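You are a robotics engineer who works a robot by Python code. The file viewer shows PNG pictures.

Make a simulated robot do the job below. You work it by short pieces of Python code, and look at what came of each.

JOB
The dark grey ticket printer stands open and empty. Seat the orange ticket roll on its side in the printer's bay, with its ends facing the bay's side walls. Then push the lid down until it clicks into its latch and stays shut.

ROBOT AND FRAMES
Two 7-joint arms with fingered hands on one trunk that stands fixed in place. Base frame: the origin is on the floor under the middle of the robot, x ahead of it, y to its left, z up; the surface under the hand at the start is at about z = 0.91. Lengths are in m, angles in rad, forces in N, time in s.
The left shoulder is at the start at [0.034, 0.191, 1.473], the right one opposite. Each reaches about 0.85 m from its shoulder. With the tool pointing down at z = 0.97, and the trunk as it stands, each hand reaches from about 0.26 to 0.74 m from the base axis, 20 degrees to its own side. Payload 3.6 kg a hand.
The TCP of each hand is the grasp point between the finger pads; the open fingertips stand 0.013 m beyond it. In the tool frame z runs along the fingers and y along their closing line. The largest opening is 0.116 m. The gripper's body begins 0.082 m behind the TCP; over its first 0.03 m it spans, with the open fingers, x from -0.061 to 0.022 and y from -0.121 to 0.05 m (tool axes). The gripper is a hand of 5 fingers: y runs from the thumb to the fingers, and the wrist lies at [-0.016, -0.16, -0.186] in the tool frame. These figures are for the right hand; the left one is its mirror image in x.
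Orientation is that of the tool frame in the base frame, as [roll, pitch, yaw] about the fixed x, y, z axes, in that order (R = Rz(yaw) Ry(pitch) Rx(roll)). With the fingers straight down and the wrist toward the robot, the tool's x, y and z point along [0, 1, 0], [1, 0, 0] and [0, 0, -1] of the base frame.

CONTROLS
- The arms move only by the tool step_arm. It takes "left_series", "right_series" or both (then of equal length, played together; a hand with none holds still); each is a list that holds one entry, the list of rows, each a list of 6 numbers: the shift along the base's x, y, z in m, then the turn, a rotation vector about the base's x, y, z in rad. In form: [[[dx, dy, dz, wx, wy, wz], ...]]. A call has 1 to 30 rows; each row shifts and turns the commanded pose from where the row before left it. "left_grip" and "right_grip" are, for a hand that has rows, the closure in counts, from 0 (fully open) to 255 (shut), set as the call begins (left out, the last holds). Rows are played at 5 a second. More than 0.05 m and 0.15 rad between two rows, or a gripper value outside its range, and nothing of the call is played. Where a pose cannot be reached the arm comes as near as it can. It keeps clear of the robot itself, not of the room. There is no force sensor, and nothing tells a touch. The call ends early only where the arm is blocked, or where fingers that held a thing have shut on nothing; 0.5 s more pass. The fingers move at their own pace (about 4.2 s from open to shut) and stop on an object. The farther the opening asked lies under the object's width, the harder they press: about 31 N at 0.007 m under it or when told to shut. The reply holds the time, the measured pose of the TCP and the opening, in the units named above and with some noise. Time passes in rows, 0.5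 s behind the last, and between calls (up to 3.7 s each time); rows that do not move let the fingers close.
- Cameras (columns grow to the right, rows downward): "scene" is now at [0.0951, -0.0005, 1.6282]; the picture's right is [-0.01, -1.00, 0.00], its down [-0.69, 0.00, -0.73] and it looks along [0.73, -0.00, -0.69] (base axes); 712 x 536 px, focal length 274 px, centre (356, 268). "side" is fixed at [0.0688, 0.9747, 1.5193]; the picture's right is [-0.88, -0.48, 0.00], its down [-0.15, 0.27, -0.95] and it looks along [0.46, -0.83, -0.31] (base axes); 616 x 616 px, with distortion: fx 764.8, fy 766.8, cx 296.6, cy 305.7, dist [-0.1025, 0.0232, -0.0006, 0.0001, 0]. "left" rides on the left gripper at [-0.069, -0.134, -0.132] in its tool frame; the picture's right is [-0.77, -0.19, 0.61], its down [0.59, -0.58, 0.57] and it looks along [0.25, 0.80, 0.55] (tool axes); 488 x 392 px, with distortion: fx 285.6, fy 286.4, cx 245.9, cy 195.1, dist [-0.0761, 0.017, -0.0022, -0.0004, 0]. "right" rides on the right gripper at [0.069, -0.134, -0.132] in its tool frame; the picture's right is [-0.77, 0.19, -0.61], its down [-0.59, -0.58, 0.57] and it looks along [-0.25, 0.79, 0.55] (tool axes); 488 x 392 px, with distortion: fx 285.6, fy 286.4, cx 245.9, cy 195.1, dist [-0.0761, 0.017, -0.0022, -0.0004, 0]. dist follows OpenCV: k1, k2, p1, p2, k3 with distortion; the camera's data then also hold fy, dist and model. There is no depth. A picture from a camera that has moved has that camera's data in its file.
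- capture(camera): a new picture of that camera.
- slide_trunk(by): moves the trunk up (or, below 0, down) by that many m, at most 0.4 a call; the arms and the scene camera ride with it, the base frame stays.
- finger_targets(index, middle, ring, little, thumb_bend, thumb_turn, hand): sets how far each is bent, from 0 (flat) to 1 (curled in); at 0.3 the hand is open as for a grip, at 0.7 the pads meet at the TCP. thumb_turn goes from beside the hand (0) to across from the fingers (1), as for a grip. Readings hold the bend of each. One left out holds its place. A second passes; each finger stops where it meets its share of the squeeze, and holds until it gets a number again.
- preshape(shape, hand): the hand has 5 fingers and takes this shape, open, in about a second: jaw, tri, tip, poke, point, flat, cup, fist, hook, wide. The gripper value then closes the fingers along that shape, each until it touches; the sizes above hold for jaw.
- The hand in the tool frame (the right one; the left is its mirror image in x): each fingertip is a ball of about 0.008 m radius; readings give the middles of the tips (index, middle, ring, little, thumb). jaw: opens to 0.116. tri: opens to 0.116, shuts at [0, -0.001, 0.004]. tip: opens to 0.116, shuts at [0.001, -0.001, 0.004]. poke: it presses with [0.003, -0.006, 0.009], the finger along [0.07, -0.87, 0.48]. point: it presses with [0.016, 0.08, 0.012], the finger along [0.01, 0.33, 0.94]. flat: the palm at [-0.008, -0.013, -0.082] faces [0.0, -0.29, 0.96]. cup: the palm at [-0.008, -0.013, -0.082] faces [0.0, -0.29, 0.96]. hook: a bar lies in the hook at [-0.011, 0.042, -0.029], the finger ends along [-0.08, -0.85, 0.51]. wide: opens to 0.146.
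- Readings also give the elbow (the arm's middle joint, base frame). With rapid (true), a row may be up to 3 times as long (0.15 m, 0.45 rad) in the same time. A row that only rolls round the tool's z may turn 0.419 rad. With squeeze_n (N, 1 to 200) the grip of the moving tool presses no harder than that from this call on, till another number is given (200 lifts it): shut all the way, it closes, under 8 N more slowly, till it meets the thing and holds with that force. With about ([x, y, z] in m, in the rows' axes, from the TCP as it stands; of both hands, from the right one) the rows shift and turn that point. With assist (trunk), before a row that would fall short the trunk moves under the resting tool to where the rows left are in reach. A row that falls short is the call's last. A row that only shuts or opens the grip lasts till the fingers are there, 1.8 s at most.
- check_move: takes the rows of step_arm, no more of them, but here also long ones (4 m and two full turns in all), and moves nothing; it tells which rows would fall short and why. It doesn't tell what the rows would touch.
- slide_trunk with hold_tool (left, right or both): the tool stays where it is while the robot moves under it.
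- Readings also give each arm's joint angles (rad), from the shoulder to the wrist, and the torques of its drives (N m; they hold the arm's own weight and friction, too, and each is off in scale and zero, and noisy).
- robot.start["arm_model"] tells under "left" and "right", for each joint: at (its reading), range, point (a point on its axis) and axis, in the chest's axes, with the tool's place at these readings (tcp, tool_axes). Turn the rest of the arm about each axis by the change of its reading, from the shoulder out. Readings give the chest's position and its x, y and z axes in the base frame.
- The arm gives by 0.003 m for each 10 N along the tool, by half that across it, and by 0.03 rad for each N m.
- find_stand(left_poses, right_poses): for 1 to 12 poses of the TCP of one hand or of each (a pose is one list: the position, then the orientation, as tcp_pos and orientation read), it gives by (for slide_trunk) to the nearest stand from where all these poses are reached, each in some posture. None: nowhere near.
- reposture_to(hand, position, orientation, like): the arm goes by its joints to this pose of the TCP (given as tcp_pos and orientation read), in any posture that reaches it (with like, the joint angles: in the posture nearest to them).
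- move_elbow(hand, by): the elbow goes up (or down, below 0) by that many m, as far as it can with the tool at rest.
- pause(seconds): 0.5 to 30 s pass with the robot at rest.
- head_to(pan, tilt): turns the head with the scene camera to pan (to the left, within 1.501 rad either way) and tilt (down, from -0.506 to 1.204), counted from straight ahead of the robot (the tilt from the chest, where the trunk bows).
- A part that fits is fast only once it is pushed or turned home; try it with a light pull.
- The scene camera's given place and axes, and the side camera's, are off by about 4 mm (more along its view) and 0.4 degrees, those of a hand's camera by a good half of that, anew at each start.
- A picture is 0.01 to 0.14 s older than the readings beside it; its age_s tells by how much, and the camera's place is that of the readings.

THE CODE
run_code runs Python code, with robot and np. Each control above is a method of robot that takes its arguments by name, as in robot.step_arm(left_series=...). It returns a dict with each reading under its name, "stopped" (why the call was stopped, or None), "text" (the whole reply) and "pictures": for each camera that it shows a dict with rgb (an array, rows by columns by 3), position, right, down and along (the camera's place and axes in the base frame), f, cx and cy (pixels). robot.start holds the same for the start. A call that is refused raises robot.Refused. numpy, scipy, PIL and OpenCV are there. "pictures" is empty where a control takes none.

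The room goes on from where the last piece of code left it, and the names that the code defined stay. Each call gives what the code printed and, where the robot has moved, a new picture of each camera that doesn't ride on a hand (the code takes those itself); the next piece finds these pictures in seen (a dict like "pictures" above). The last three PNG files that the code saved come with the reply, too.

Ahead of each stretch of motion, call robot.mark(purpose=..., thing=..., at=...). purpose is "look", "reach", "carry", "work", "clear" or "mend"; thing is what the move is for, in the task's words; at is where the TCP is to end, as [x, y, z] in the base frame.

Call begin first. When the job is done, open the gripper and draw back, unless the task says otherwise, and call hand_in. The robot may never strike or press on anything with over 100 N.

Request:
begin()

```text
The code runs in /workdir/runs/start0.
time_s: 0.0
left_tcp_pos: [0.5018, 0.1731, 1.3402]
left_orientation: [-3.139, 0.0, 1.57]
left_gripper_width: 0.1159
left_shape: jaw
left_bend: [0.3, 0.3, 0.3, 0.3, 0.3, 0.98]
left_fingertips: [[-0.009, 0.0654, 0.005], [0.0107, 0.0654, 0.0056], [0.0275, 0.0669, 0.0], [0.0445, 0.0664, -0.0198], [0.0008, -0.0676, 0.0036]]
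left_joint angles: [0.721, 0.744, -0.211, 2.248, 0.616, -1.869, 0.757]
left_joint torques: [10.81, 4.59, 5.13, 1.93, -1.12, 1.18, 0.15]
left_elbow: [0.2417, 0.3689, 1.3224]
right_tcp_pos: [0.5613, -0.261, 1.3056]
right_orientation: [-3.141, 0.002, 1.571]
right_gripper_width: 0.1163
right_shape: jaw
right_bend: [0.3, 0.3, 0.3, 0.3, 0.3, 0.98]
right_fingertips: [[0.0088, 0.0658, 0.005], [-0.01, 0.0655, 0.0049], [-0.0279, 0.0655, -0.0005], [-0.044, 0.0658, -0.0188], [0.0002, -0.0668, 0.0035]]
right_joint angles: [0.6, 0.497, 0.145, 1.979, 0.431, -1.745, 0.208]
right_joint torques: [14.39, 5.43, 1.97, 5.26, -0.39, 1.29, 0.08]
right_elbow: [0.2295, -0.3251, 1.2645]
trunk travel left (down, up): [-0.66, 0.102]
chest position: [0.0005, -0.0012, 1.4669]
chest axes: [[1.0, 0.0, -0.0029], [0.0, 1.0, 0.0], [0.0029, 0.0, 1.0]]
head pan, tilt: [-0.005, 0.756]
at 0 s; pictures: scene, side
```

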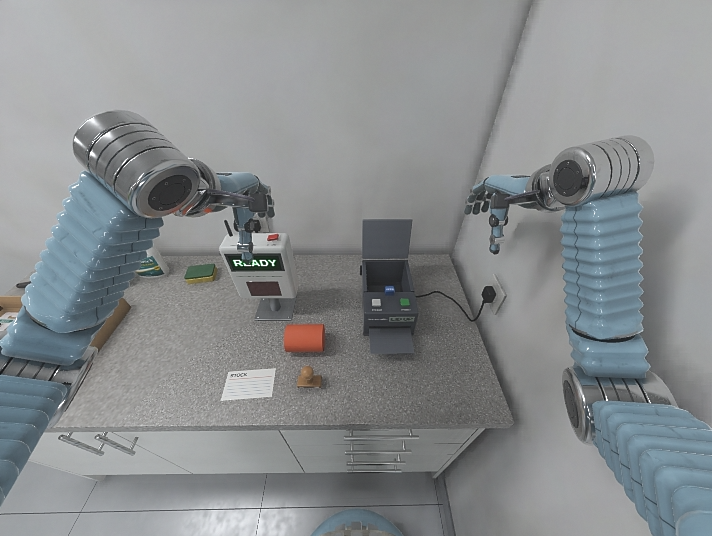

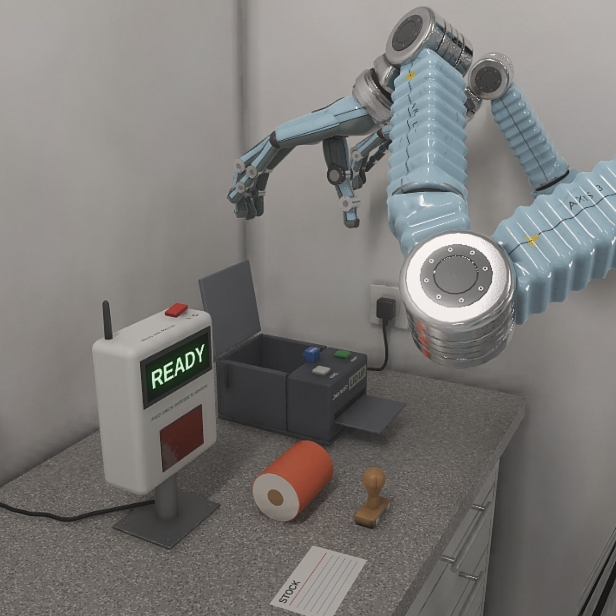

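```python
import numpy as np, cv2
from PIL import Image
print(robot.start.keys())
P={}
for c in ['scene','side','left','right']:
    r=robot.capture(camera=c)
    p=r['pictures'][c]; P[c]=p
    print(c,{k:v for k,v in p.items() if k!='rgb'})
def crop(p,box,s,name):
    im=Image.fromarray(p['rgb']).crop(box)
    im=im.resize((im.width*s,im.height*s),Image.BICUBIC); im.save(name)
crop(P['scene'],(270,200,450,400),5,'a.png')
crop(P['side'],(180,240,420,540),4,'b.png')
Image.fromarray(np.hstack([P['left']['rgb'],P['right']['rgb']])).save('c.png')
print(robot.start['arm_model'])
```

```text
dict_keys(['stopped', 'text', 'time_s', 'left_tcp_pos', 'left_orientation', 'left_gripper_width', 'left_shape', 'left_bend', 'left_fingertips', 'left_joint angles', 'left_joint torques', 'left_elbow', 'right_tcp_pos', 'right_orientation', 'right_gripper_width', 'right_shape', 'right_bend', 'right_fingertips', 'right_joint angles', 'right_joint torques', 'right_elbow', 'trunk travel left (down, up)', 'chest position', 'chest axes', 'head pan, tilt', 'pictures', 'arm_model'])
scene {'position': array([ 9.5100e-02, -5.0000e-04,  1.6282e+00]), 'right': array([-0.0061, -1.    ,  0.    ]), 'down': array([-0.6863,  0.0042, -0.7273]), 'along': array([ 0.7273, -0.0044, -0.6864]), 'f': 274.2, 'cx': 356.0, 'cy': 268.0, 'age_s': 0.046}
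side {'position': array([0.0688, 0.9747, 1.5193]), 'right': array([-0.8752, -0.4837,  0.    ]), 'down': array([-0.151 ,  0.2732, -0.95  ]), 'along': array([ 0.4596, -0.8315, -0.3121]), 'f': 764.8, 'cx': 296.6, 'cy': 305.7, 'fy': 766.8, 'dist': array([-1.025e-01,  2.320e-02, -6.000e-04,  1.000e-04,  0.000e+00]), 'model': 'radial', 'age_s': 0.052}
left {'position': array([0.3668, 0.1045, 1.4701]), 'right': array([-0.1885, -0.7692, -0.6106]), 'down': array([-0.5773,  0.5898, -0.5647]), 'along': array([ 0.7945,  0.246 , -0.5553]), 'f': 285.6, 'cx': 245.9, 'cy': 195.1, 'fy': 286.4, 'dist': array([-0.0761,  0.017 , -0.0022, -0.0004,  0.    ]), 'model': 'radial', 'age_s': 0.02}
right {'position': array([ 0.4262, -0.1906,  1.4386]), 'right': array([ 0.1873, -0.7689,  0.6113]), 'down': array([-0.5779, -0.5895, -0.5645]), 'along': array([ 0.7944, -0.2475, -0.5546]), 'f': 285.6, 'cx': 245.9, 'cy': 195.1, 'fy': 286.4, 'dist': array([-0.0761,  0.017 , -0.0022, -0.0004,  0.    ]), 'model': 'radial', 'age_s': 0.025}
{'left': {'at': [0.71995, 0.74299, -0.21066, 2.24746, 0.6154, -1.86872, 0.75677], 'range': [[-1.15192, 2.96706], [-0.40143, 2.56563], [-2.56563, 2.56563], [0.03491, 2.51327], [-2.86234, 2.86234], [-2.00713, 2.00713], [-3.00197, 3.00197]], 'point': [[0.0196, 0.1246, 0.0001], [0.0328, 0.1912, 0.0049], [0.0886, 0.2483, -0.044], [0.2419, 0.3713, -0.1435], [0.2926, 0.3183, -0.0806], [0.3408, 0.1899, 0.0592], [0.3817, 0.1899, 0.0225]], 'axis': [[0.0001, -0.9553, -0.2955], [0.7516, -0.1949, 0.6302], [-0.5959, -0.6102, 0.5221], [0.1193, -0.7102, -0.6938], [-0.246, 0.6559, -0.7136], [-0.4579, -0.7276, -0.5109], [-0.7445, -0.0003, 0.6676]], 'slides': [False, False, False, False, False, False, False], 'tcp': [0.5013, 0.1737, -0.1268], 'tool_axes': [[-0.0006, 1.0, -0.0003], [1.0, 0.0007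, 0.002], [0.002, -0.0003, -1.0]]}, 'right': {'at': [0.60109, 0.49777, 0.14573, 1.97851, 0.43197, -1.74463, 0.20717], 'range': [[-1.15192, 2.96706], [-0.40143, 2.56563], [-2.56563, 2.56563], [0.03491, 2.51327], [-2.86234, 2.86234], [-2.00713, 2.00713], [-3.00197, 3.00197]], 'point': [[0.0196, -0.1246, 0.0001], [0.031, -0.1915, 0.0035], [0.0829, -0.2315, -0.0634], [0.2274, -0.3236, -0.2019], [0.2988, -0.316, -0.1372], [0.3995, -0.2763, 0.026], [0.4405, -0.2763, -0.0107]], 'axis': [[-0.0001, -0.9553, 0.2955], [-0.8245, -0.1672, -0.5406], [0.5548, -0.4268, -0.7142], [-0.2298, -0.9036, 0.3614], [0.5141, 0.2026, 0.8335], [0.1372, -0.9786, 0.1532], [0.745, 0.0, -0.6671]], 'slides': [False, False, False, False, False, False, False], 'tcp': [0.5601, -0.2601, -0.1599], 'tool_axes': [[0.0, 1.0, 0.0], [1.0, 0.0, 0.0028], [0.0028, 0.0, -1.0]]}}
at 0 s; pictures: a.png, b.png, c.png
```

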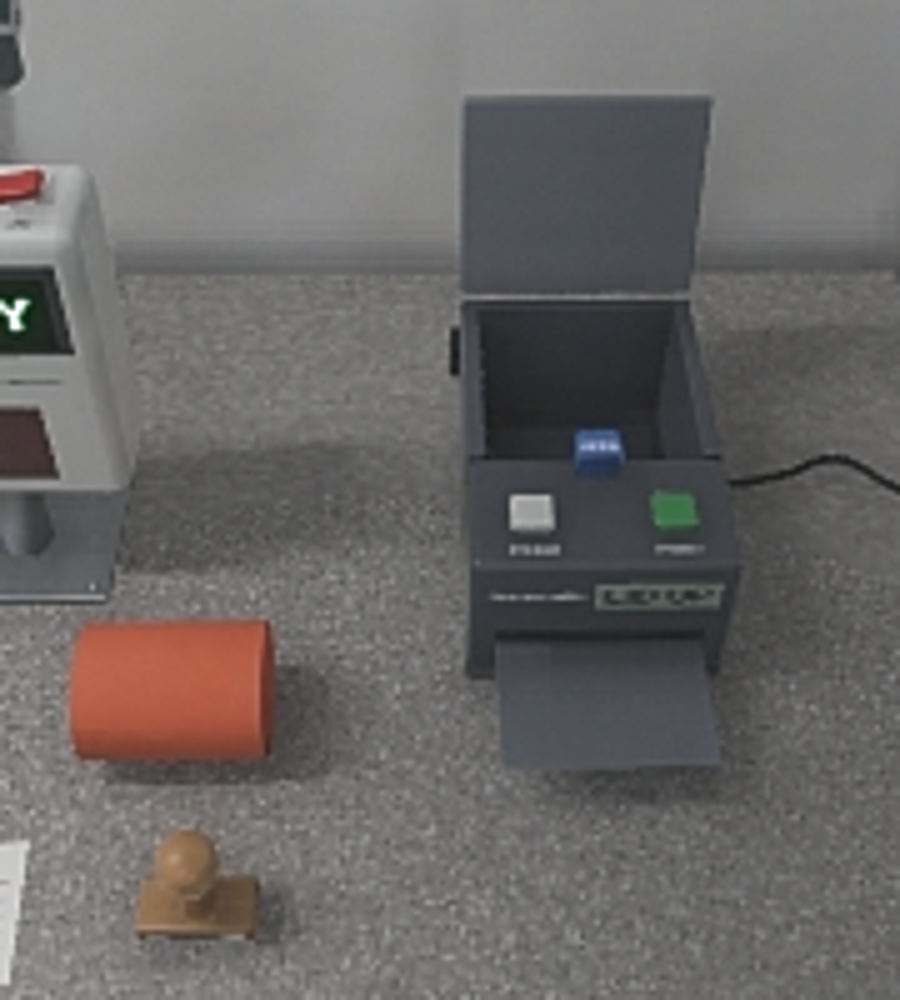

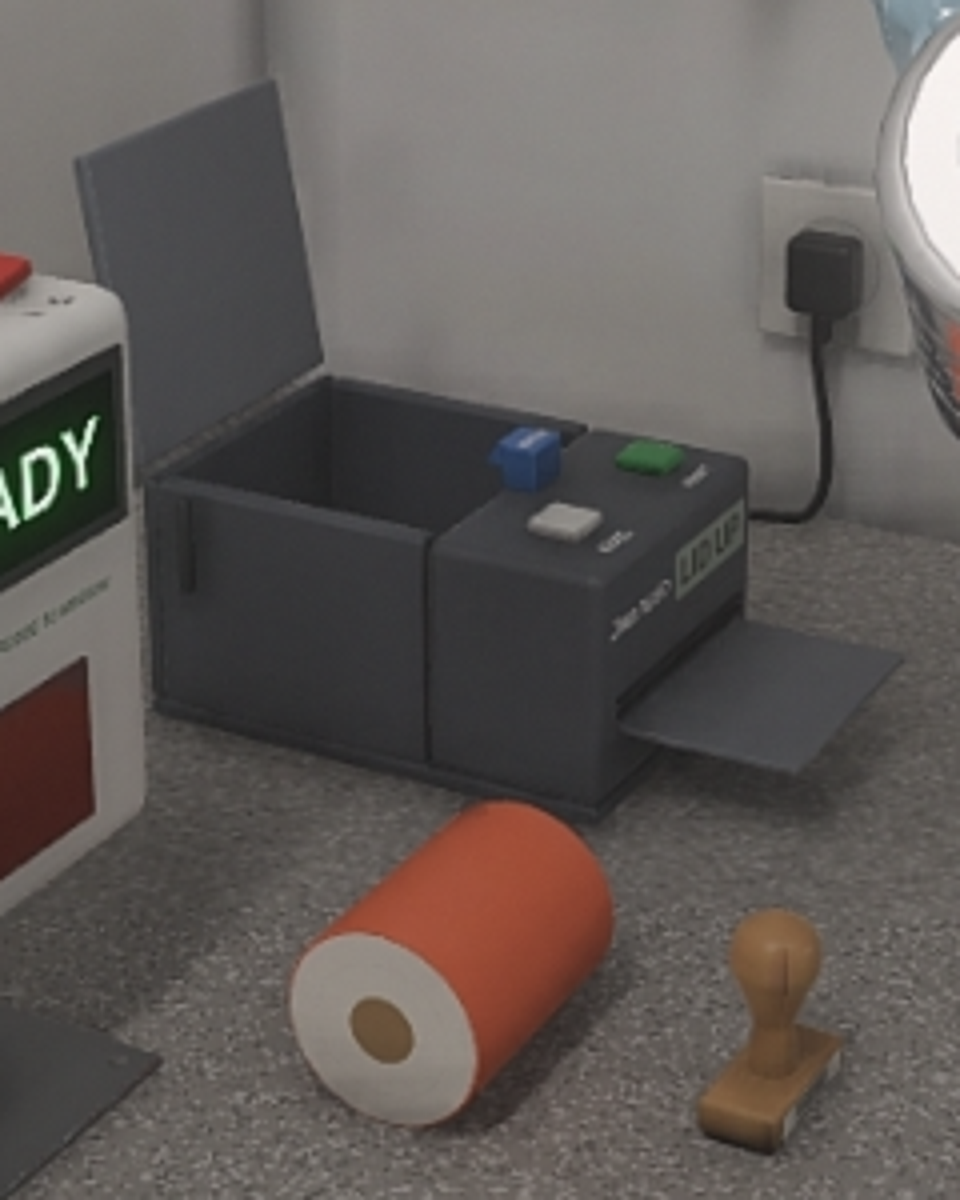

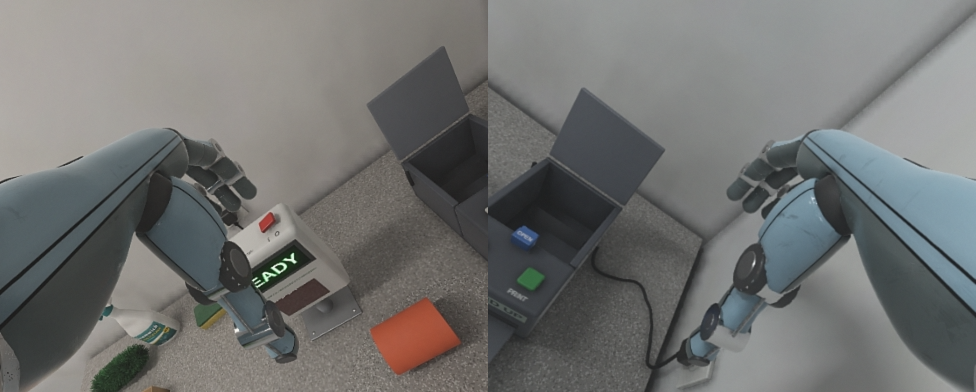

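```python
def avg(c,n=6):
    ims=[]
    for i in range(n):
        p=robot.capture(camera=c)['pictures'][c]; ims.append(p['rgb'].astype(float))
    p=dict(p); p['rgb']=np.clip(np.mean(ims,0),0,255).astype(np.uint8); return p
for c in P: P[c]=avg(c)
def crop(p,box,s,name,gam=1.0):
    a=(255*(p['rgb']/255.)**gam).astype(np.uint8)
    im=Image.fromarray(a).crop(box)
    im=im.resize((im.width*s,im.height*s),Image.BICUBIC); im.save(name)
crop(P['right'],(0,70,200,350),4,'a.png',0.6)
crop(P['left'],(338,30,488,390),3,'b.png',0.6)
crop(P['scene'],(350,210,430,360),8,'c.png',0.6)
```

```text
at 0 s; pictures: a.png, b.png, c.png
```

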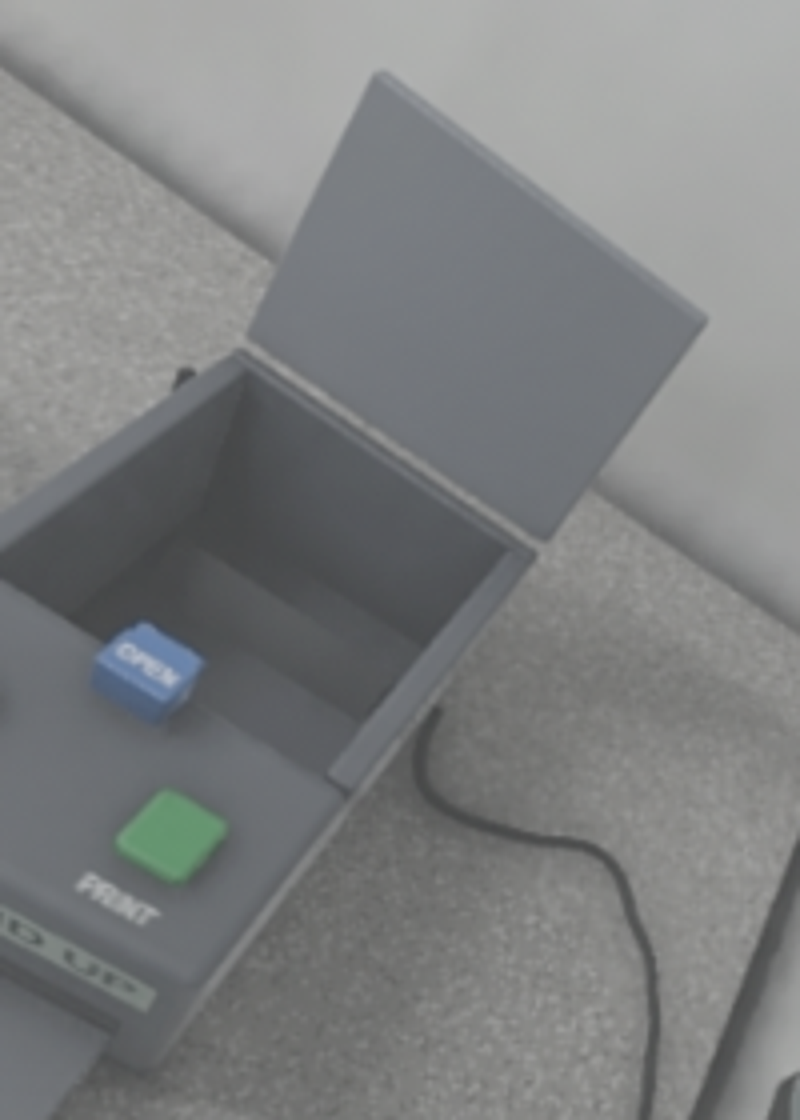

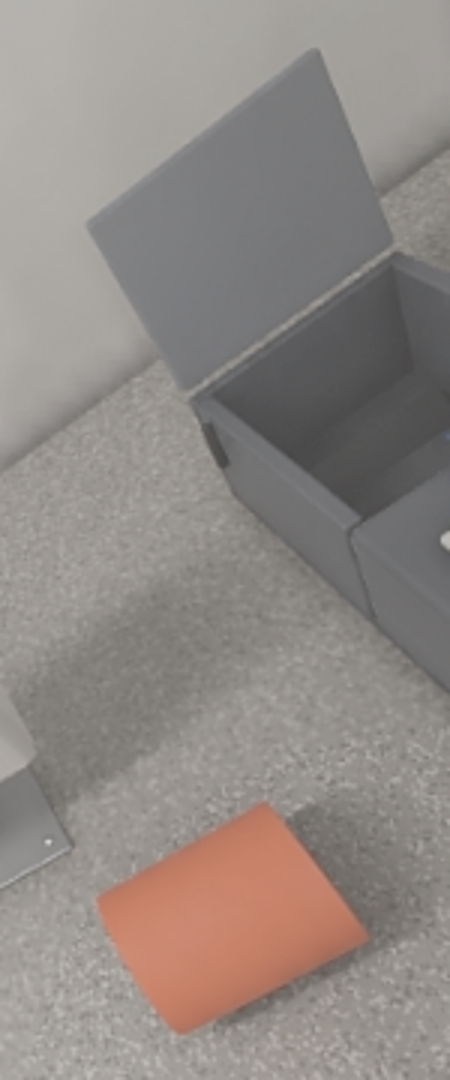

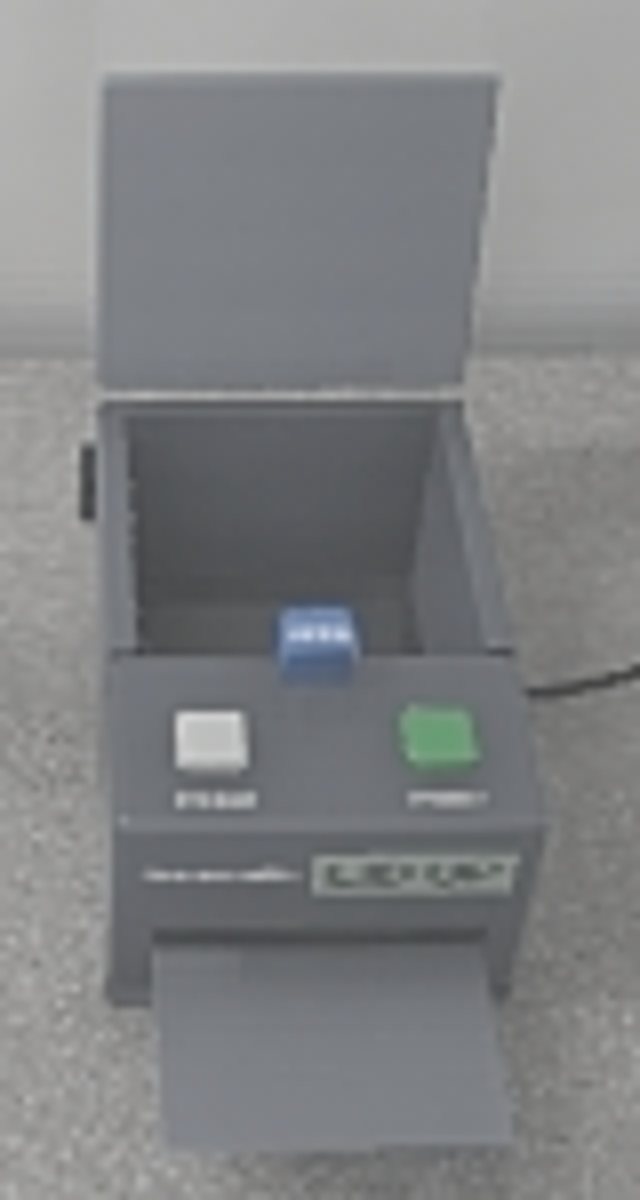

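```python
def ray(p,u,v):
    K=np.array([[p['f'],0,p['cx']],[0,p.get('fy',p['f']),p['cy']],[0,0,1]])
    d=np.array(p.get('dist',np.zeros(5)),float)
    x,y=cv2.undistortPoints(np.array([[[u,v]]],float),K,d)[0,0]
    r=x*np.array(p['right'])+y*np.array(p['down'])+np.array(p['along'])
    return np.array(p['position']),r/np.linalg.norm(r)
def proj(p,X):
    X=np.atleast_2d(X)-p['position']
    Xc=np.stack([X@p['right'],X@p['down'],X@p['along']],1)
    K=np.array([[p['f'],0,p['cx']],[0,p.get('fy',p['f']),p['cy']],[0,0,1]])
    d=np.array(p.get('dist',np.zeros(5)),float)
    return cv2.projectPoints(Xc,np.zeros(3),np.zeros(3),K,d)[0][:,0]
def tri(obs):
    A=np.zeros((3,3));b=np.zeros(3)
    for p,(u,v) in obs:
        o,r=ray(p,u,v);M=np.eye(3)-np.outer(r,r);A+=M;b+=M@o
    X=np.linalg.solve(A,b)
    return X,[np.round(proj(p,X)[0]-uv,1) for p,uv in obs]
def onz(p,u,v,z):
    o,r=ray(p,u,v);return o+r*(z-o[2])/r[2]
R_=lambda u,v:(P['right'],(0+u/4,70+v/4))
L_=lambda u,v:(P['left'],(338+u/3,30+v/3))
S_=lambda u,v:(P['scene'],(350+u/8,210+v/8))
D_=lambda u,v:(P['side'],(180+u/4,240+v/4))
S5=lambda u,v:(P['scene'],(270+u/5,200+v/5))
np.set_printoptions(precision=4,suppress=True,linewidth=150)
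pts={
'lidTL':[R_(378,75),L_(88,224),S_(105,76),D_(78,160)],
'lidTR':[R_(706,320),L_(317,48),S_(497,76),D_(274,80)],
'lidBL':[R_(248,335),L_(186,392),S_(100,388)],
'lidBR':[R_(543,541),L_(393,243),S_(465,384),D_(324,360)],
'bayBLout':[R_(240,348),L_(192,402),S_(100,403),D_(146,482)],
'bayBRout':[R_(537,552),L_(396,252),S_(463,400),D_(332,374)],
'bayBLin':[R_(246,370),L_(210,398),S_(126,410)],
'bayBRin':[R_(508,547),L_(391,264),S_(440,408)],
'bayFRout':[R_(350,793),S_(515,650),D_(588,426)],
'bayFRin':[R_(329,775),S_(486,650)],
'bayFLout':[L_(350,530),S_(108,655),D_(428,540)],
'green':[R_(172,832),S_(438,733),D_(650,453)],
'white':[S_(211,736),D_(565,517)],
'latchtop':[R_(148,664),S_(318,632),D_(532,439)],
'frontTR':[R_(190,985),S_(543,828),D_(748,462)],
'frontTL':[S_(115,830),D_(600,582)],
'frontBL':[S_(108,1005),D_(603,820)],
'trayL':[S_(168,1150),D_(795,772)],
'trayR':[S_(514,1143),D_(903,657)],
'stampknob':[S5(186,858),D_(776,955)],
}
for k,o in pts.items(): print(k,*tri(o))
```

```text
lidTL [ 0.8066 -0.0273  1.1592] [array([1.3, 0.2]), array([-2.3,  0.7]), array([0.2, 0.4]), array([1.4, 0. ])]
lidTR [ 0.8044 -0.177   1.1607] [array([0.4, 1. ]), array([-3.,  1.]), array([0.2, 0.2]), array([ 1. , -0.6])]
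lidBL [ 0.7745 -0.028   1.031 ] [array([-1.1,  0.8]), array([-1.2, -0.1]), array([ 0.6, -0.2])]
lidBR [ 0.7792 -0.177   1.0274] [array([0.7, 1. ]), array([-2.3,  0.2]), array([-0.2, -0. ]), array([ 1.2, -0.1])]
bayBLout [ 0.7776 -0.0273  1.0191] [array([0.2, 1. ]), array([-2.6, -0.1]), array([ 0.3, -0. ]), array([1.4, 0.2])]
bayBRout [ 0.7764 -0.1771  1.0212] [array([0.2, 1.1]), array([-1.6,  0.1]), array([-0.1, -0.1]), array([ 0.5, -0.3])]
bayBLin [ 0.7641 -0.0372  1.026 ] [array([-0.7,  0.4]), array([-0.8, -0.7]), array([0.2, 0.3])]
bayBRin [ 0.7628 -0.1652  1.0294] [array([-0.5,  0.7]), array([-0.6, -0.2]), array([ 0.1, -0.2])]
bayFRout [ 0.6406 -0.1766  1.019 ] [array([ 0.6, -0.4]), array([-0.3, -0.4]), array([1. , 0.6])]
bayFRin [ 0.6425 -0.167   1.0157] [array([0.1, 0.4]), array([-0.2, -0.1])]
bayFLout [ 0.6379 -0.0279  1.0204] [array([-2.3,  0.4]), array([ 0.6, -0.4]), array([1.6, 0.6])]
green [ 0.5934 -0.1408  1.028 ] [array([ 0.3, -0. ]), array([-0.2, -0.4]), array([0.6, 0.4])]
white [ 0.5937 -0.0609  1.0273] [array([-0.1, -0.5]), array([0.7, 0.6])]
latchtop [ 0.63   -0.1009  1.0411] [array([ 0.3, -0.2]), array([-0.1, -0.4]), array([0.7, 0.5])]
frontTR [ 0.5607 -0.1739  1.0178] [array([0.2, 0. ]), array([-0.2, -0.8]), array([1. , 0.8])]
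frontTL [ 0.5597 -0.0262  1.0189] [array([-0.1, -0.7]), array([0.9, 0.8])]
frontBL [ 0.5568 -0.0257  0.9142] [array([-0.1, -0.5]), array([0.6, 0.5])]
trayL [ 0.4798 -0.0435  0.9467] [array([-0.1, -0.9]), array([1.1, 0.8])]
trayR [ 0.4803 -0.1614  0.948 ] [array([-0.1, -0.7]), array([0.8, 0.5])]
stampknob [0.4187 0.12   0.9677] [array([-0. , -0.5]), array([0.6, 0.4])]
at 0 s; pictures: none, as the robot has not moved
```

```python
from scipy.optimize import least_squares, minimize
def rollmask(p,box,withend=False):
    a=p['rgb'].astype(int)
    m=((a[...,0]-a[...,1])>35)&((a[...,0]-a[...,2])>45)&(a[...,1]-a[...,2]<32)
    M=np.zeros_like(m);x0,y0,x1,y1=box;M[y0:y1,x0:x1]=m[y0:y1,x0:x1]
    return M
def cylpts(q,n=90):
    x,y,z,yaw,r,L=q
    ax=np.array([-np.sin(yaw),np.cos(yaw),0]);e1=np.array([np.cos(yaw),np.sin(yaw),0]);e2=np.array([0,0,1.])
    t=np.linspace(0,2*np.pi,n,endpoint=False)
    c=np.outer(np.cos(t),e1)*r+np.outer(np.sin(t),e2)*r+[x,y,z]
    return np.vstack([c+ax*L/2,c-ax*L/2])
hulls={}
for c,box in {'scene':(280,318,330,358),'left':(360,290,470,385),'side':(245,430,340,530)}.items():
    M=rollmask(P[c],box)
    yy,xx=np.nonzero(M)
    pp=np.stack([xx+.5,yy+.5],1).astype(np.float32)
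    if c=='side':
        ex=np.array([[292,1000],[310,1060],[350,1103],[400,1122],[440,1120],[305,955]])/4+[180,240]
        pp=np.vstack([pp,ex]).astype(np.float32)
    hulls[c]=cv2.convexHull(pp)[:,0]
def res(q,cams):
    out=[]
    for c in cams:
        h=cv2.convexHull(proj(P[c],cylpts(q)).astype(np.float32))
        out+= [ (cv2.pointPolygonTest(h,(float(u),float(v)),True)-0.3)/np.sqrt(len(hulls[c])) for u,v in hulls[c]]
    return out
for cams in (['scene','side'],['scene','side','left'],['side','left']):
    s=least_squares(res,[0.51,0.135,0.945,0,0.035,0.1],args=(cams,),diff_step=None,x_scale=0.01,jac=lambda q,cams:np.stack([(np.array(res(q+e*2e-4,cams))-np.array(res(q-e*2e-4,cams)))/4e-4 for e in np.eye(6)],1))
    print(cams,s.x,s.cost)
    if len(cams)==2 and cams[0]=='scene': q0=s.x
def overlay(p,box,s,X,name=None,gam=0.8):
    a=(255*(p['rgb']/255.)**gam).astype(np.uint8)
    im=np.array(Image.fromarray(a).crop(box).resize(((box[2]-box[0])*s,(box[3]-box[1])*s),Image.BICUBIC))
    for u,v in proj(p,X): cv2.circle(im,(int((u-box[0])*s),int((v-box[1])*s)),1,(0,255,0),-1)
    if name: Image.fromarray(im).save(name)
    return im
overlay(P['side'],(235,420,405,540),5,cylpts(q0),'a.png')
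overlay(P['scene'],(270,310,340,400),8,cylpts(q0),'b.png')
# bay floor features on the left wall y=-0.037
def ony(o,y):
    o_,r=ray(o[0],*o[1]);return o_+r*(y-o_[1])/r[1]
print('floor back-left',ony(R_(200,520),-0.037),'ridge',ony(R_(183,535),-0.037))
print('floor back-right',ony(L_(413,368),-0.166))
a=P['right']['rgb'][140:290,0:150].astype(float).mean(2);a=np.clip((a-25)/45*255,0,255).astype(np.uint8)
b=P['left']['rgb'][90:240,388:488].astype(float).mean(2);b=np.clip((b-25)/45*255,0,255).astype(np.uint8)
Image.fromarray(np.hstack([a,b])).resize((1250,750),Image.BICUBIC).save('c.png')
for n,o in {'scanTopFR':[S5(85,240),D_(120,300)],'scanbaseFR':[S5(108,597),D_(160,1060),L_(74,848)]}.items(): print(n,*tri(o))
print('back edge',onz(P['scene'],330,255,0.91),onz(P['scene'],449,255,0.91),'front',onz(P['scene'],513,423,0.91))
```

```text
['scene', 'side'] [0.532  0.1438 0.9468 0.0186 0.0379 0.1025] 0.2795676033563656
['scene', 'side', 'left'] [0.5326 0.14   0.9445 0.0179 0.0379 0.1047] 1.513000843769612
['side', 'left'] [0.5332 0.1393 0.9441 0.016  0.0379 0.1046] 0.8794670099292196
floor back-left [ 0.7745 -0.037   0.9038] ridge [ 0.7632 -0.037   0.903 ]
floor back-right [ 0.7632 -0.166   0.9314]
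scanTopFR [0.6448 0.1737 1.183 ] [array([-0.1, -0.5]), array([0.6, 0.8])]
scanbaseFR [0.6209 0.1997 0.9075] [array([ 0.8, -0. ]), array([1.2, 0.4]), array([-1.8, -0. ])]
back edge [0.9328 0.0989 0.91  ] [ 0.9299 -0.3792  0.91  ] front [ 0.3149 -0.3765  0.91  ]
at 0 s; pictures: a.png, b.png, c.png
```

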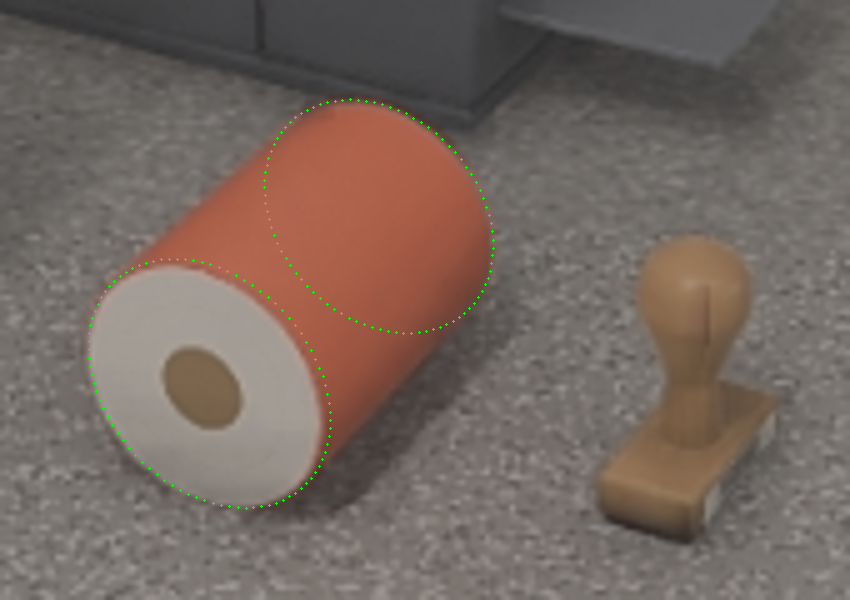

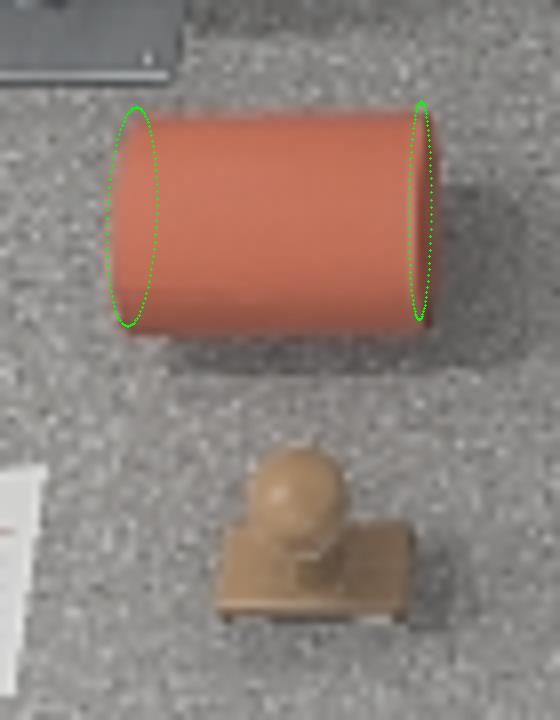

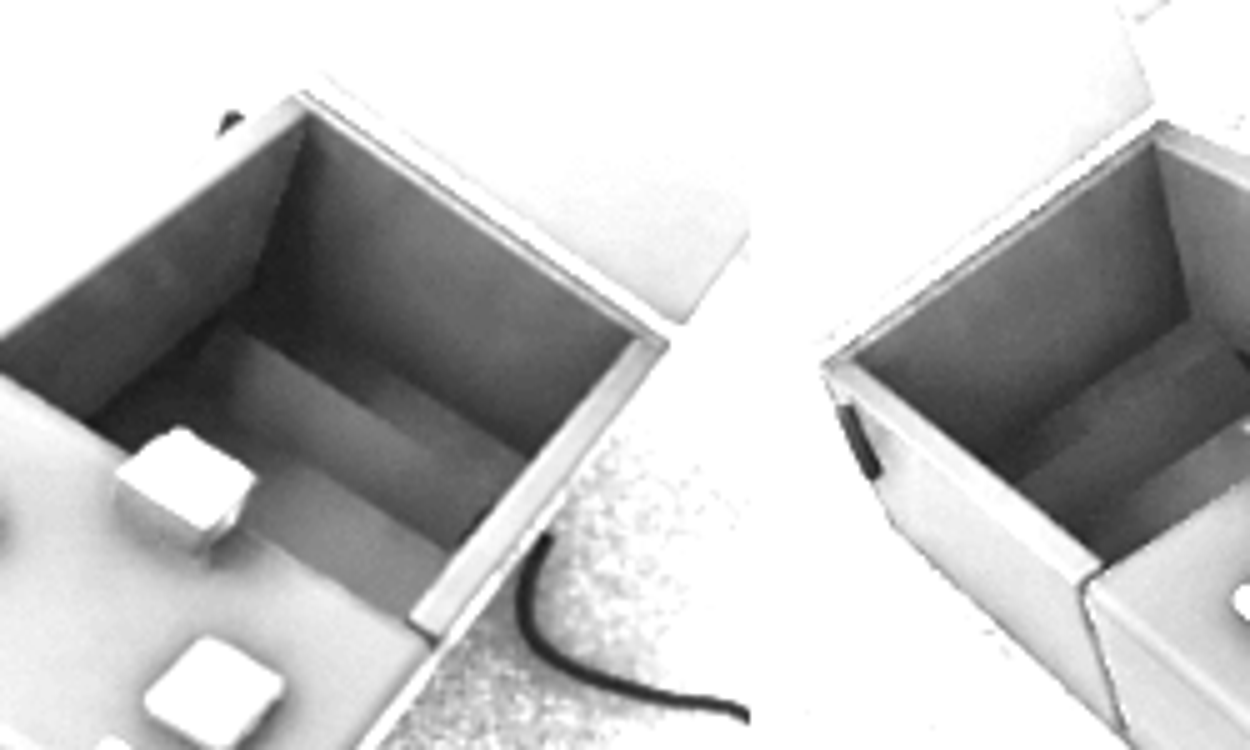

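```python
def rectify(p,origin,ex,ey,xr,yr,res=0.0003,gam=0.8,grid=0.02):
    xs=np.arange(xr[0],xr[1],res);ys=np.arange(yr[0],yr[1],res)
    X=np.array(origin)+xs[None,:,None]*np.array(ex)+ys[:,None,None]*np.array(ey)
    uv=proj(p,X.reshape(-1,3)).reshape(len(ys),len(xs),2).astype(np.float32)-0.5
    a=(255*(p['rgb']/255.)**gam).astype(np.uint8)
    im=cv2.remap(a,uv[...,0],uv[...,1],cv2.INTER_CUBIC)
    ov=im.copy()
    for g in np.arange(np.ceil(xr[0]/grid)*grid,xr[1],grid):
        i=int((g-xr[0])/res);cv2.line(ov,(i,0),(i,len(ys)),(255,255,0),1);cv2.putText(im,'%.2f'%g,(i+2,12),0,0.4,(255,0,0));cv2.putText(ov,'%.2f'%g,(i+2,12),0,0.4,(255,0,0))
    for g in np.arange(np.ceil(yr[0]/grid)*grid,yr[1],grid):
        i=int((g-yr[0])/res);cv2.line(ov,(0,i),(len(xs),i),(255,255,0),1);cv2.putText(im,'%.2f'%g,(2,i-2),0,0.4,(255,0,0));cv2.putText(ov,'%.2f'%g,(2,i-2),0,0.4,(255,0,0))
    return cv2.addWeighted(im,0.7,ov,0.3,0)
Image.fromarray(rectify(P['side'],robot.start['left_tcp_pos'],[1,0,0],[0,0,-1],(-0.2,0.14),(-0.22,0.04))).save('a.png')
crop(P['scene'],(450,160,570,270),8,'b.png')
DOWN=[np.pi,0,np.pi/2]
print(robot.find_stand(right_poses=[[0.531,0.152,0.947]+DOWN,[0.705,-0.092,0.965]+DOWN,[0.76,-0.09,1.15]+DOWN,[0.705,-0.092,1.1]+DOWN]))
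print(robot.find_stand(left_poses=[[0.531,0.132,0.947]+DOWN,[0.705,-0.112,0.965]+DOWN,[0.705,-0.112,1.1]+DOWN]))
p0=np.array(robot.start['right_tcp_pos'])
W=np.array([p0,[0.531,0.0,1.13],[0.531,0.152,1.05],[0.531,0.152,0.947],[0.531,0.12,1.1],[0.705,-0.092,1.1],[0.705,-0.092,0.965]])
print(robot.check_move(right_series=[[list(d)+[0,0,0] for d in np.diff(W,axis=0)]])['text'])
# V groove
RR=lambda u,v:(P['right'],(u/5,140+v/5)); LL=lambda u,v:(P['left'],(388+(u-750)/5,90+v/5))
def liney(obs):
    A=[];b=[]
    for p,uv in obs:
        o,r=ray(p,*uv);n=np.array([r[2],-r[0]]);n/=np.linalg.norm(n);A.append(n);b.append(n@o[[0,2]])
    return [ [(bb-n[1]*z)/n[0] for z in (0.916,0.92,0.93,0.94)] for n,bb in zip(A,b)]
print('groove',np.array(liney([RR(310,468),RR(445,552),LL(1245,425),LL(1170,478)])))
print('ridge',np.array(liney([RR(250,338),RR(400,425),LL(1040,480),LL(1200,362)])))
print('back',np.array(liney([RR(400,372),RR(525,455),LL(1190,318),LL(1080,395)])))
```

```text
{'stopped': None, 'text': 'by: -0.2', 'by': -0.2, 'pictures': {}}
{'stopped': None, 'text': 'by: -0.3', 'by': -0.3, 'pictures': {}}
right hand would fall short: row 6 (row 6: the arm is stretched; short by 0.006 m and 0.0 rad; the last pose is in reach with the trunk moved by -0.1 m; with assist the robot looks for a place from which the rows are in reach)
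right fingertips at the last pose, as now bent (base frame): [[0.771, -0.082, 0.961], [0.771, -0.101, 0.961], [0.771, -0.119, 0.966], [0.771, -0.135, 0.986], [0.638, -0.091, 0.962]]
groove [[0.7222 0.72   0.7143 0.7086]
 [0.7227 0.7205 0.7148 0.7091]
 [0.7171 0.7145 0.7082 0.7019]
 [0.7161 0.7135 0.7072 0.7009]]
ridge [[0.7531 0.7506 0.7444 0.7381]
 [0.7571 0.7545 0.7482 0.7419]
 [0.7484 0.7456 0.7388 0.7319]
 [0.752  0.7492 0.7423 0.7353]]
back [[0.7766 0.7739 0.7672 0.7605]
 [0.7762 0.7735 0.7668 0.7601]
 [0.7722 0.7692 0.7619 0.7546]
 [0.7717 0.7688 0.7615 0.7541]]
at 0 s; pictures: scene, side, a.png, b.png
```

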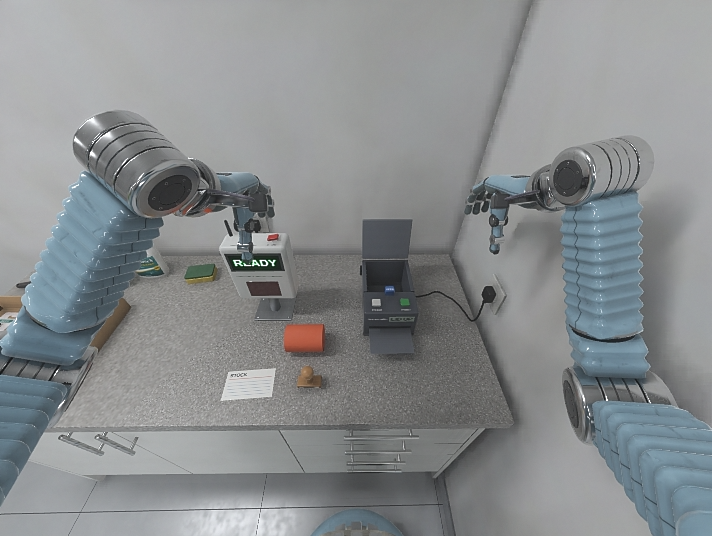

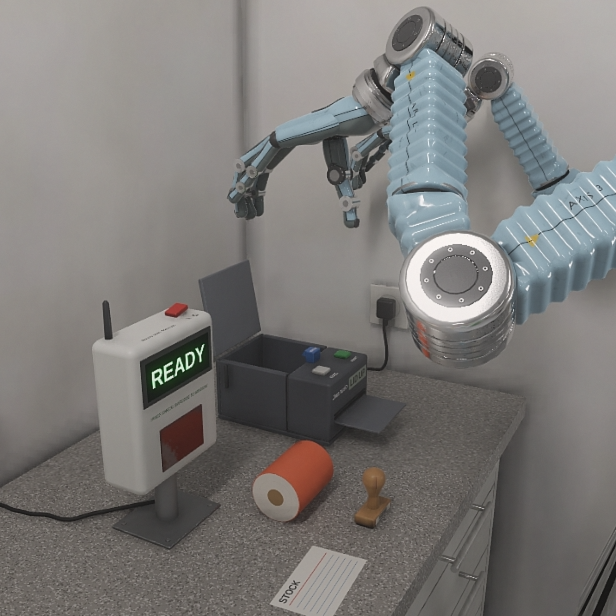

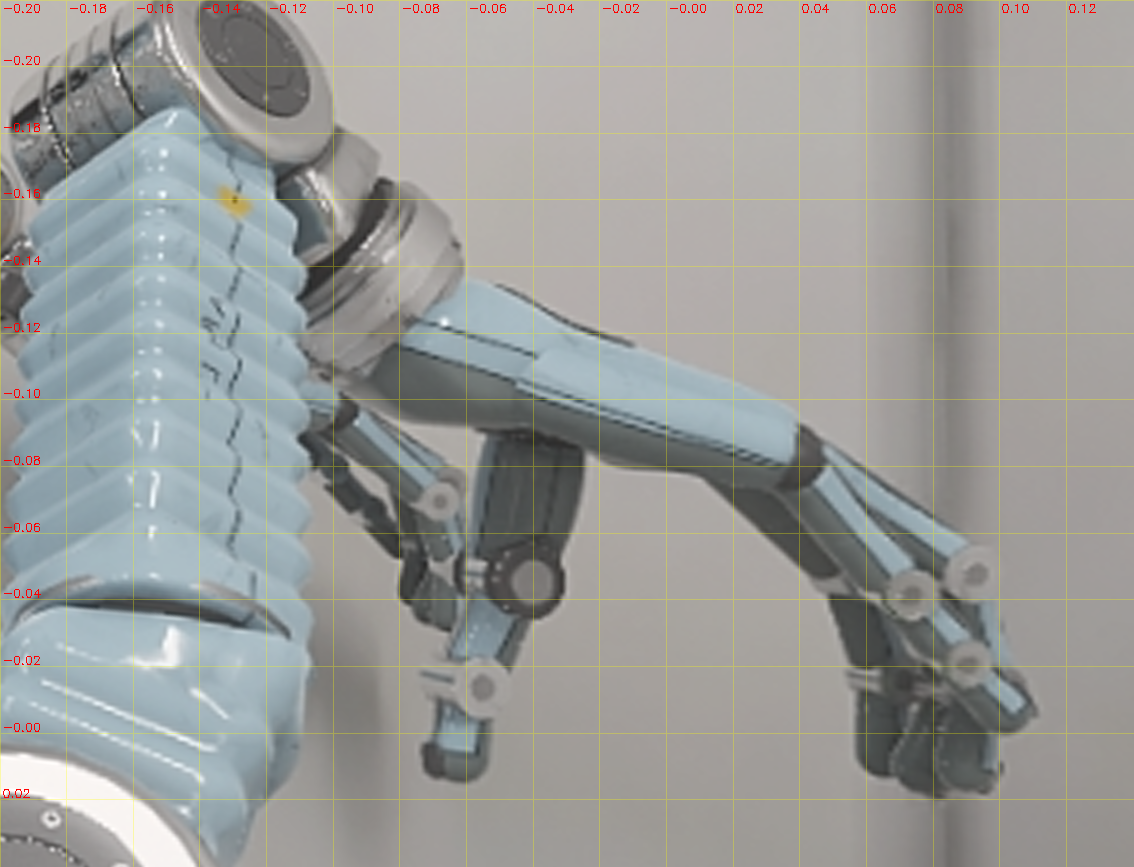

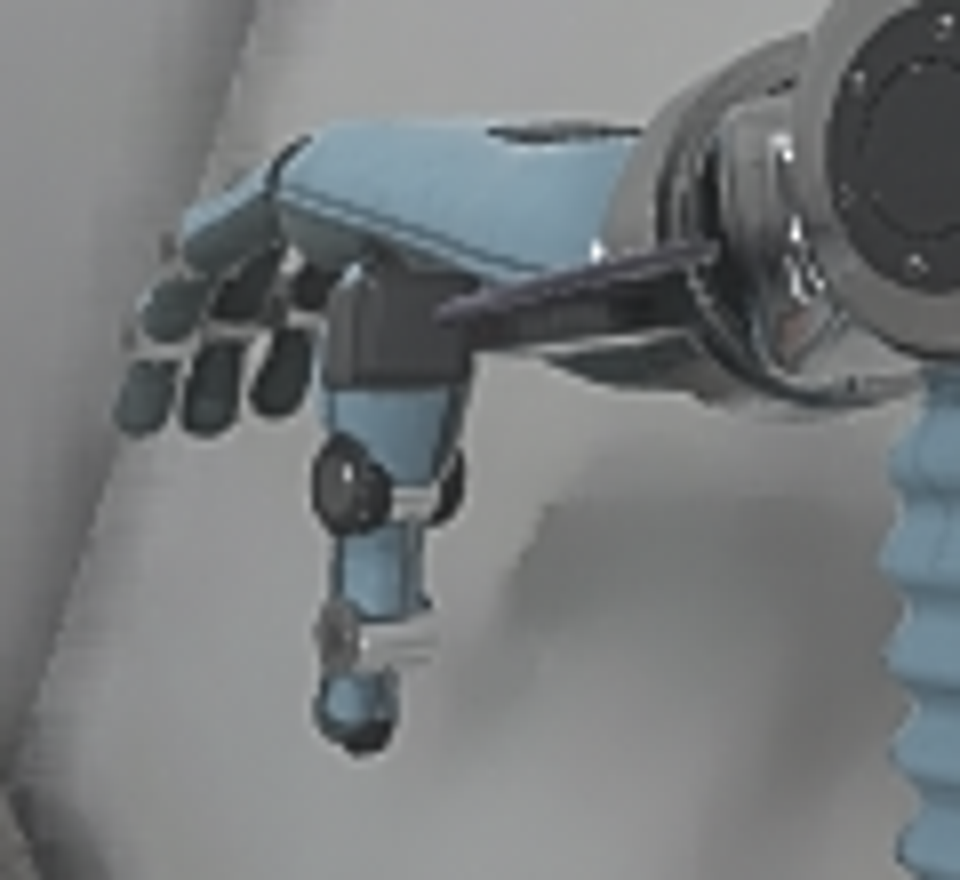

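```python
print(robot.check_move(left_series=[[[0,0,0.02,0,0,0]]*5])['text'])
for n,o in {'scanBotFR':[S5(118,490),D_(145,805),L_(38,755)],'latchnose':[R_(143,623),D_(489,457)]}.items(): print(n,*tri(o))
# rim corners on z=1.02 from each camera
for n,o in {'BLin':pts['bayBLin'],'BRin':pts['bayBRin'],'FRin':pts['bayFRin'],'BLout':pts['bayBLout'],'BRout':pts['bayBRout']}.items():
    print(n,[onz(p,*uv,1.02)[:2] for p,uv in o])
a=rectify(P['right'],[0,0,1.02],[0,-1,0],[-1,0,0],(0.01,0.2),(-0.80,-0.55),gam=0.55)
b=rectify(P['scene'],[0,0,1.02],[0,-1,0],[-1,0,0],(0.01,0.2),(-0.80,-0.55),gam=0.55)
Image.fromarray(np.hstack([a,b])).save('a.png')
Image.fromarray(rectify(P['side'],[0,-0.09,0],[1,0,0],[0,0,-1],(0.58,0.68),(-1.07,-1.0),res=0.0001,gam=0.55,grid=0.01)).save('b.png')
Image.fromarray(rectify(P['side'],[0,-0.177,0],[1,0,0],[0,0,-1],(0.62,0.9),(-1.19,-0.97),res=0.00025,gam=0.55,grid=0.02)).save('c.png')
```

```text
every row is in reach
left fingertips at the last pose, as now bent (base frame): [[0.568, 0.165, 1.434], [0.568, 0.184, 1.434], [0.568, 0.202, 1.439], [0.568, 0.218, 1.459], [0.435, 0.174, 1.435]]
scanBotFR [0.637  0.1794 0.9962] [array([ 1.7, -0.7]), array([1.4, 0.8]), array([-2.7,  1.6])]
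latchnose [ 0.6446 -0.0883  1.0351] [array([ 0.3, -0.5]), array([0.3, 0.2])]
BLin [array([ 0.7706, -0.0351]), array([ 0.7667, -0.0391]), array([ 0.772 , -0.0369])]
BRin [array([ 0.7724, -0.1644]), array([ 0.77 , -0.171]), array([ 0.7724, -0.1673])]
FRin [array([ 0.6407, -0.1668]), array([ 0.6381, -0.1661])]
BLout [array([ 0.7784, -0.0261]), array([ 0.7728, -0.0301]), array([ 0.7764, -0.0263]), array([ 0.7789, -0.0251])]
BRout [array([ 0.7794, -0.1756]), array([ 0.7755, -0.1794]), array([ 0.7774, -0.1776]), array([ 0.7785, -0.1784])]
at 0 s; pictures: scene, side, a.png, b.png, c.png
```

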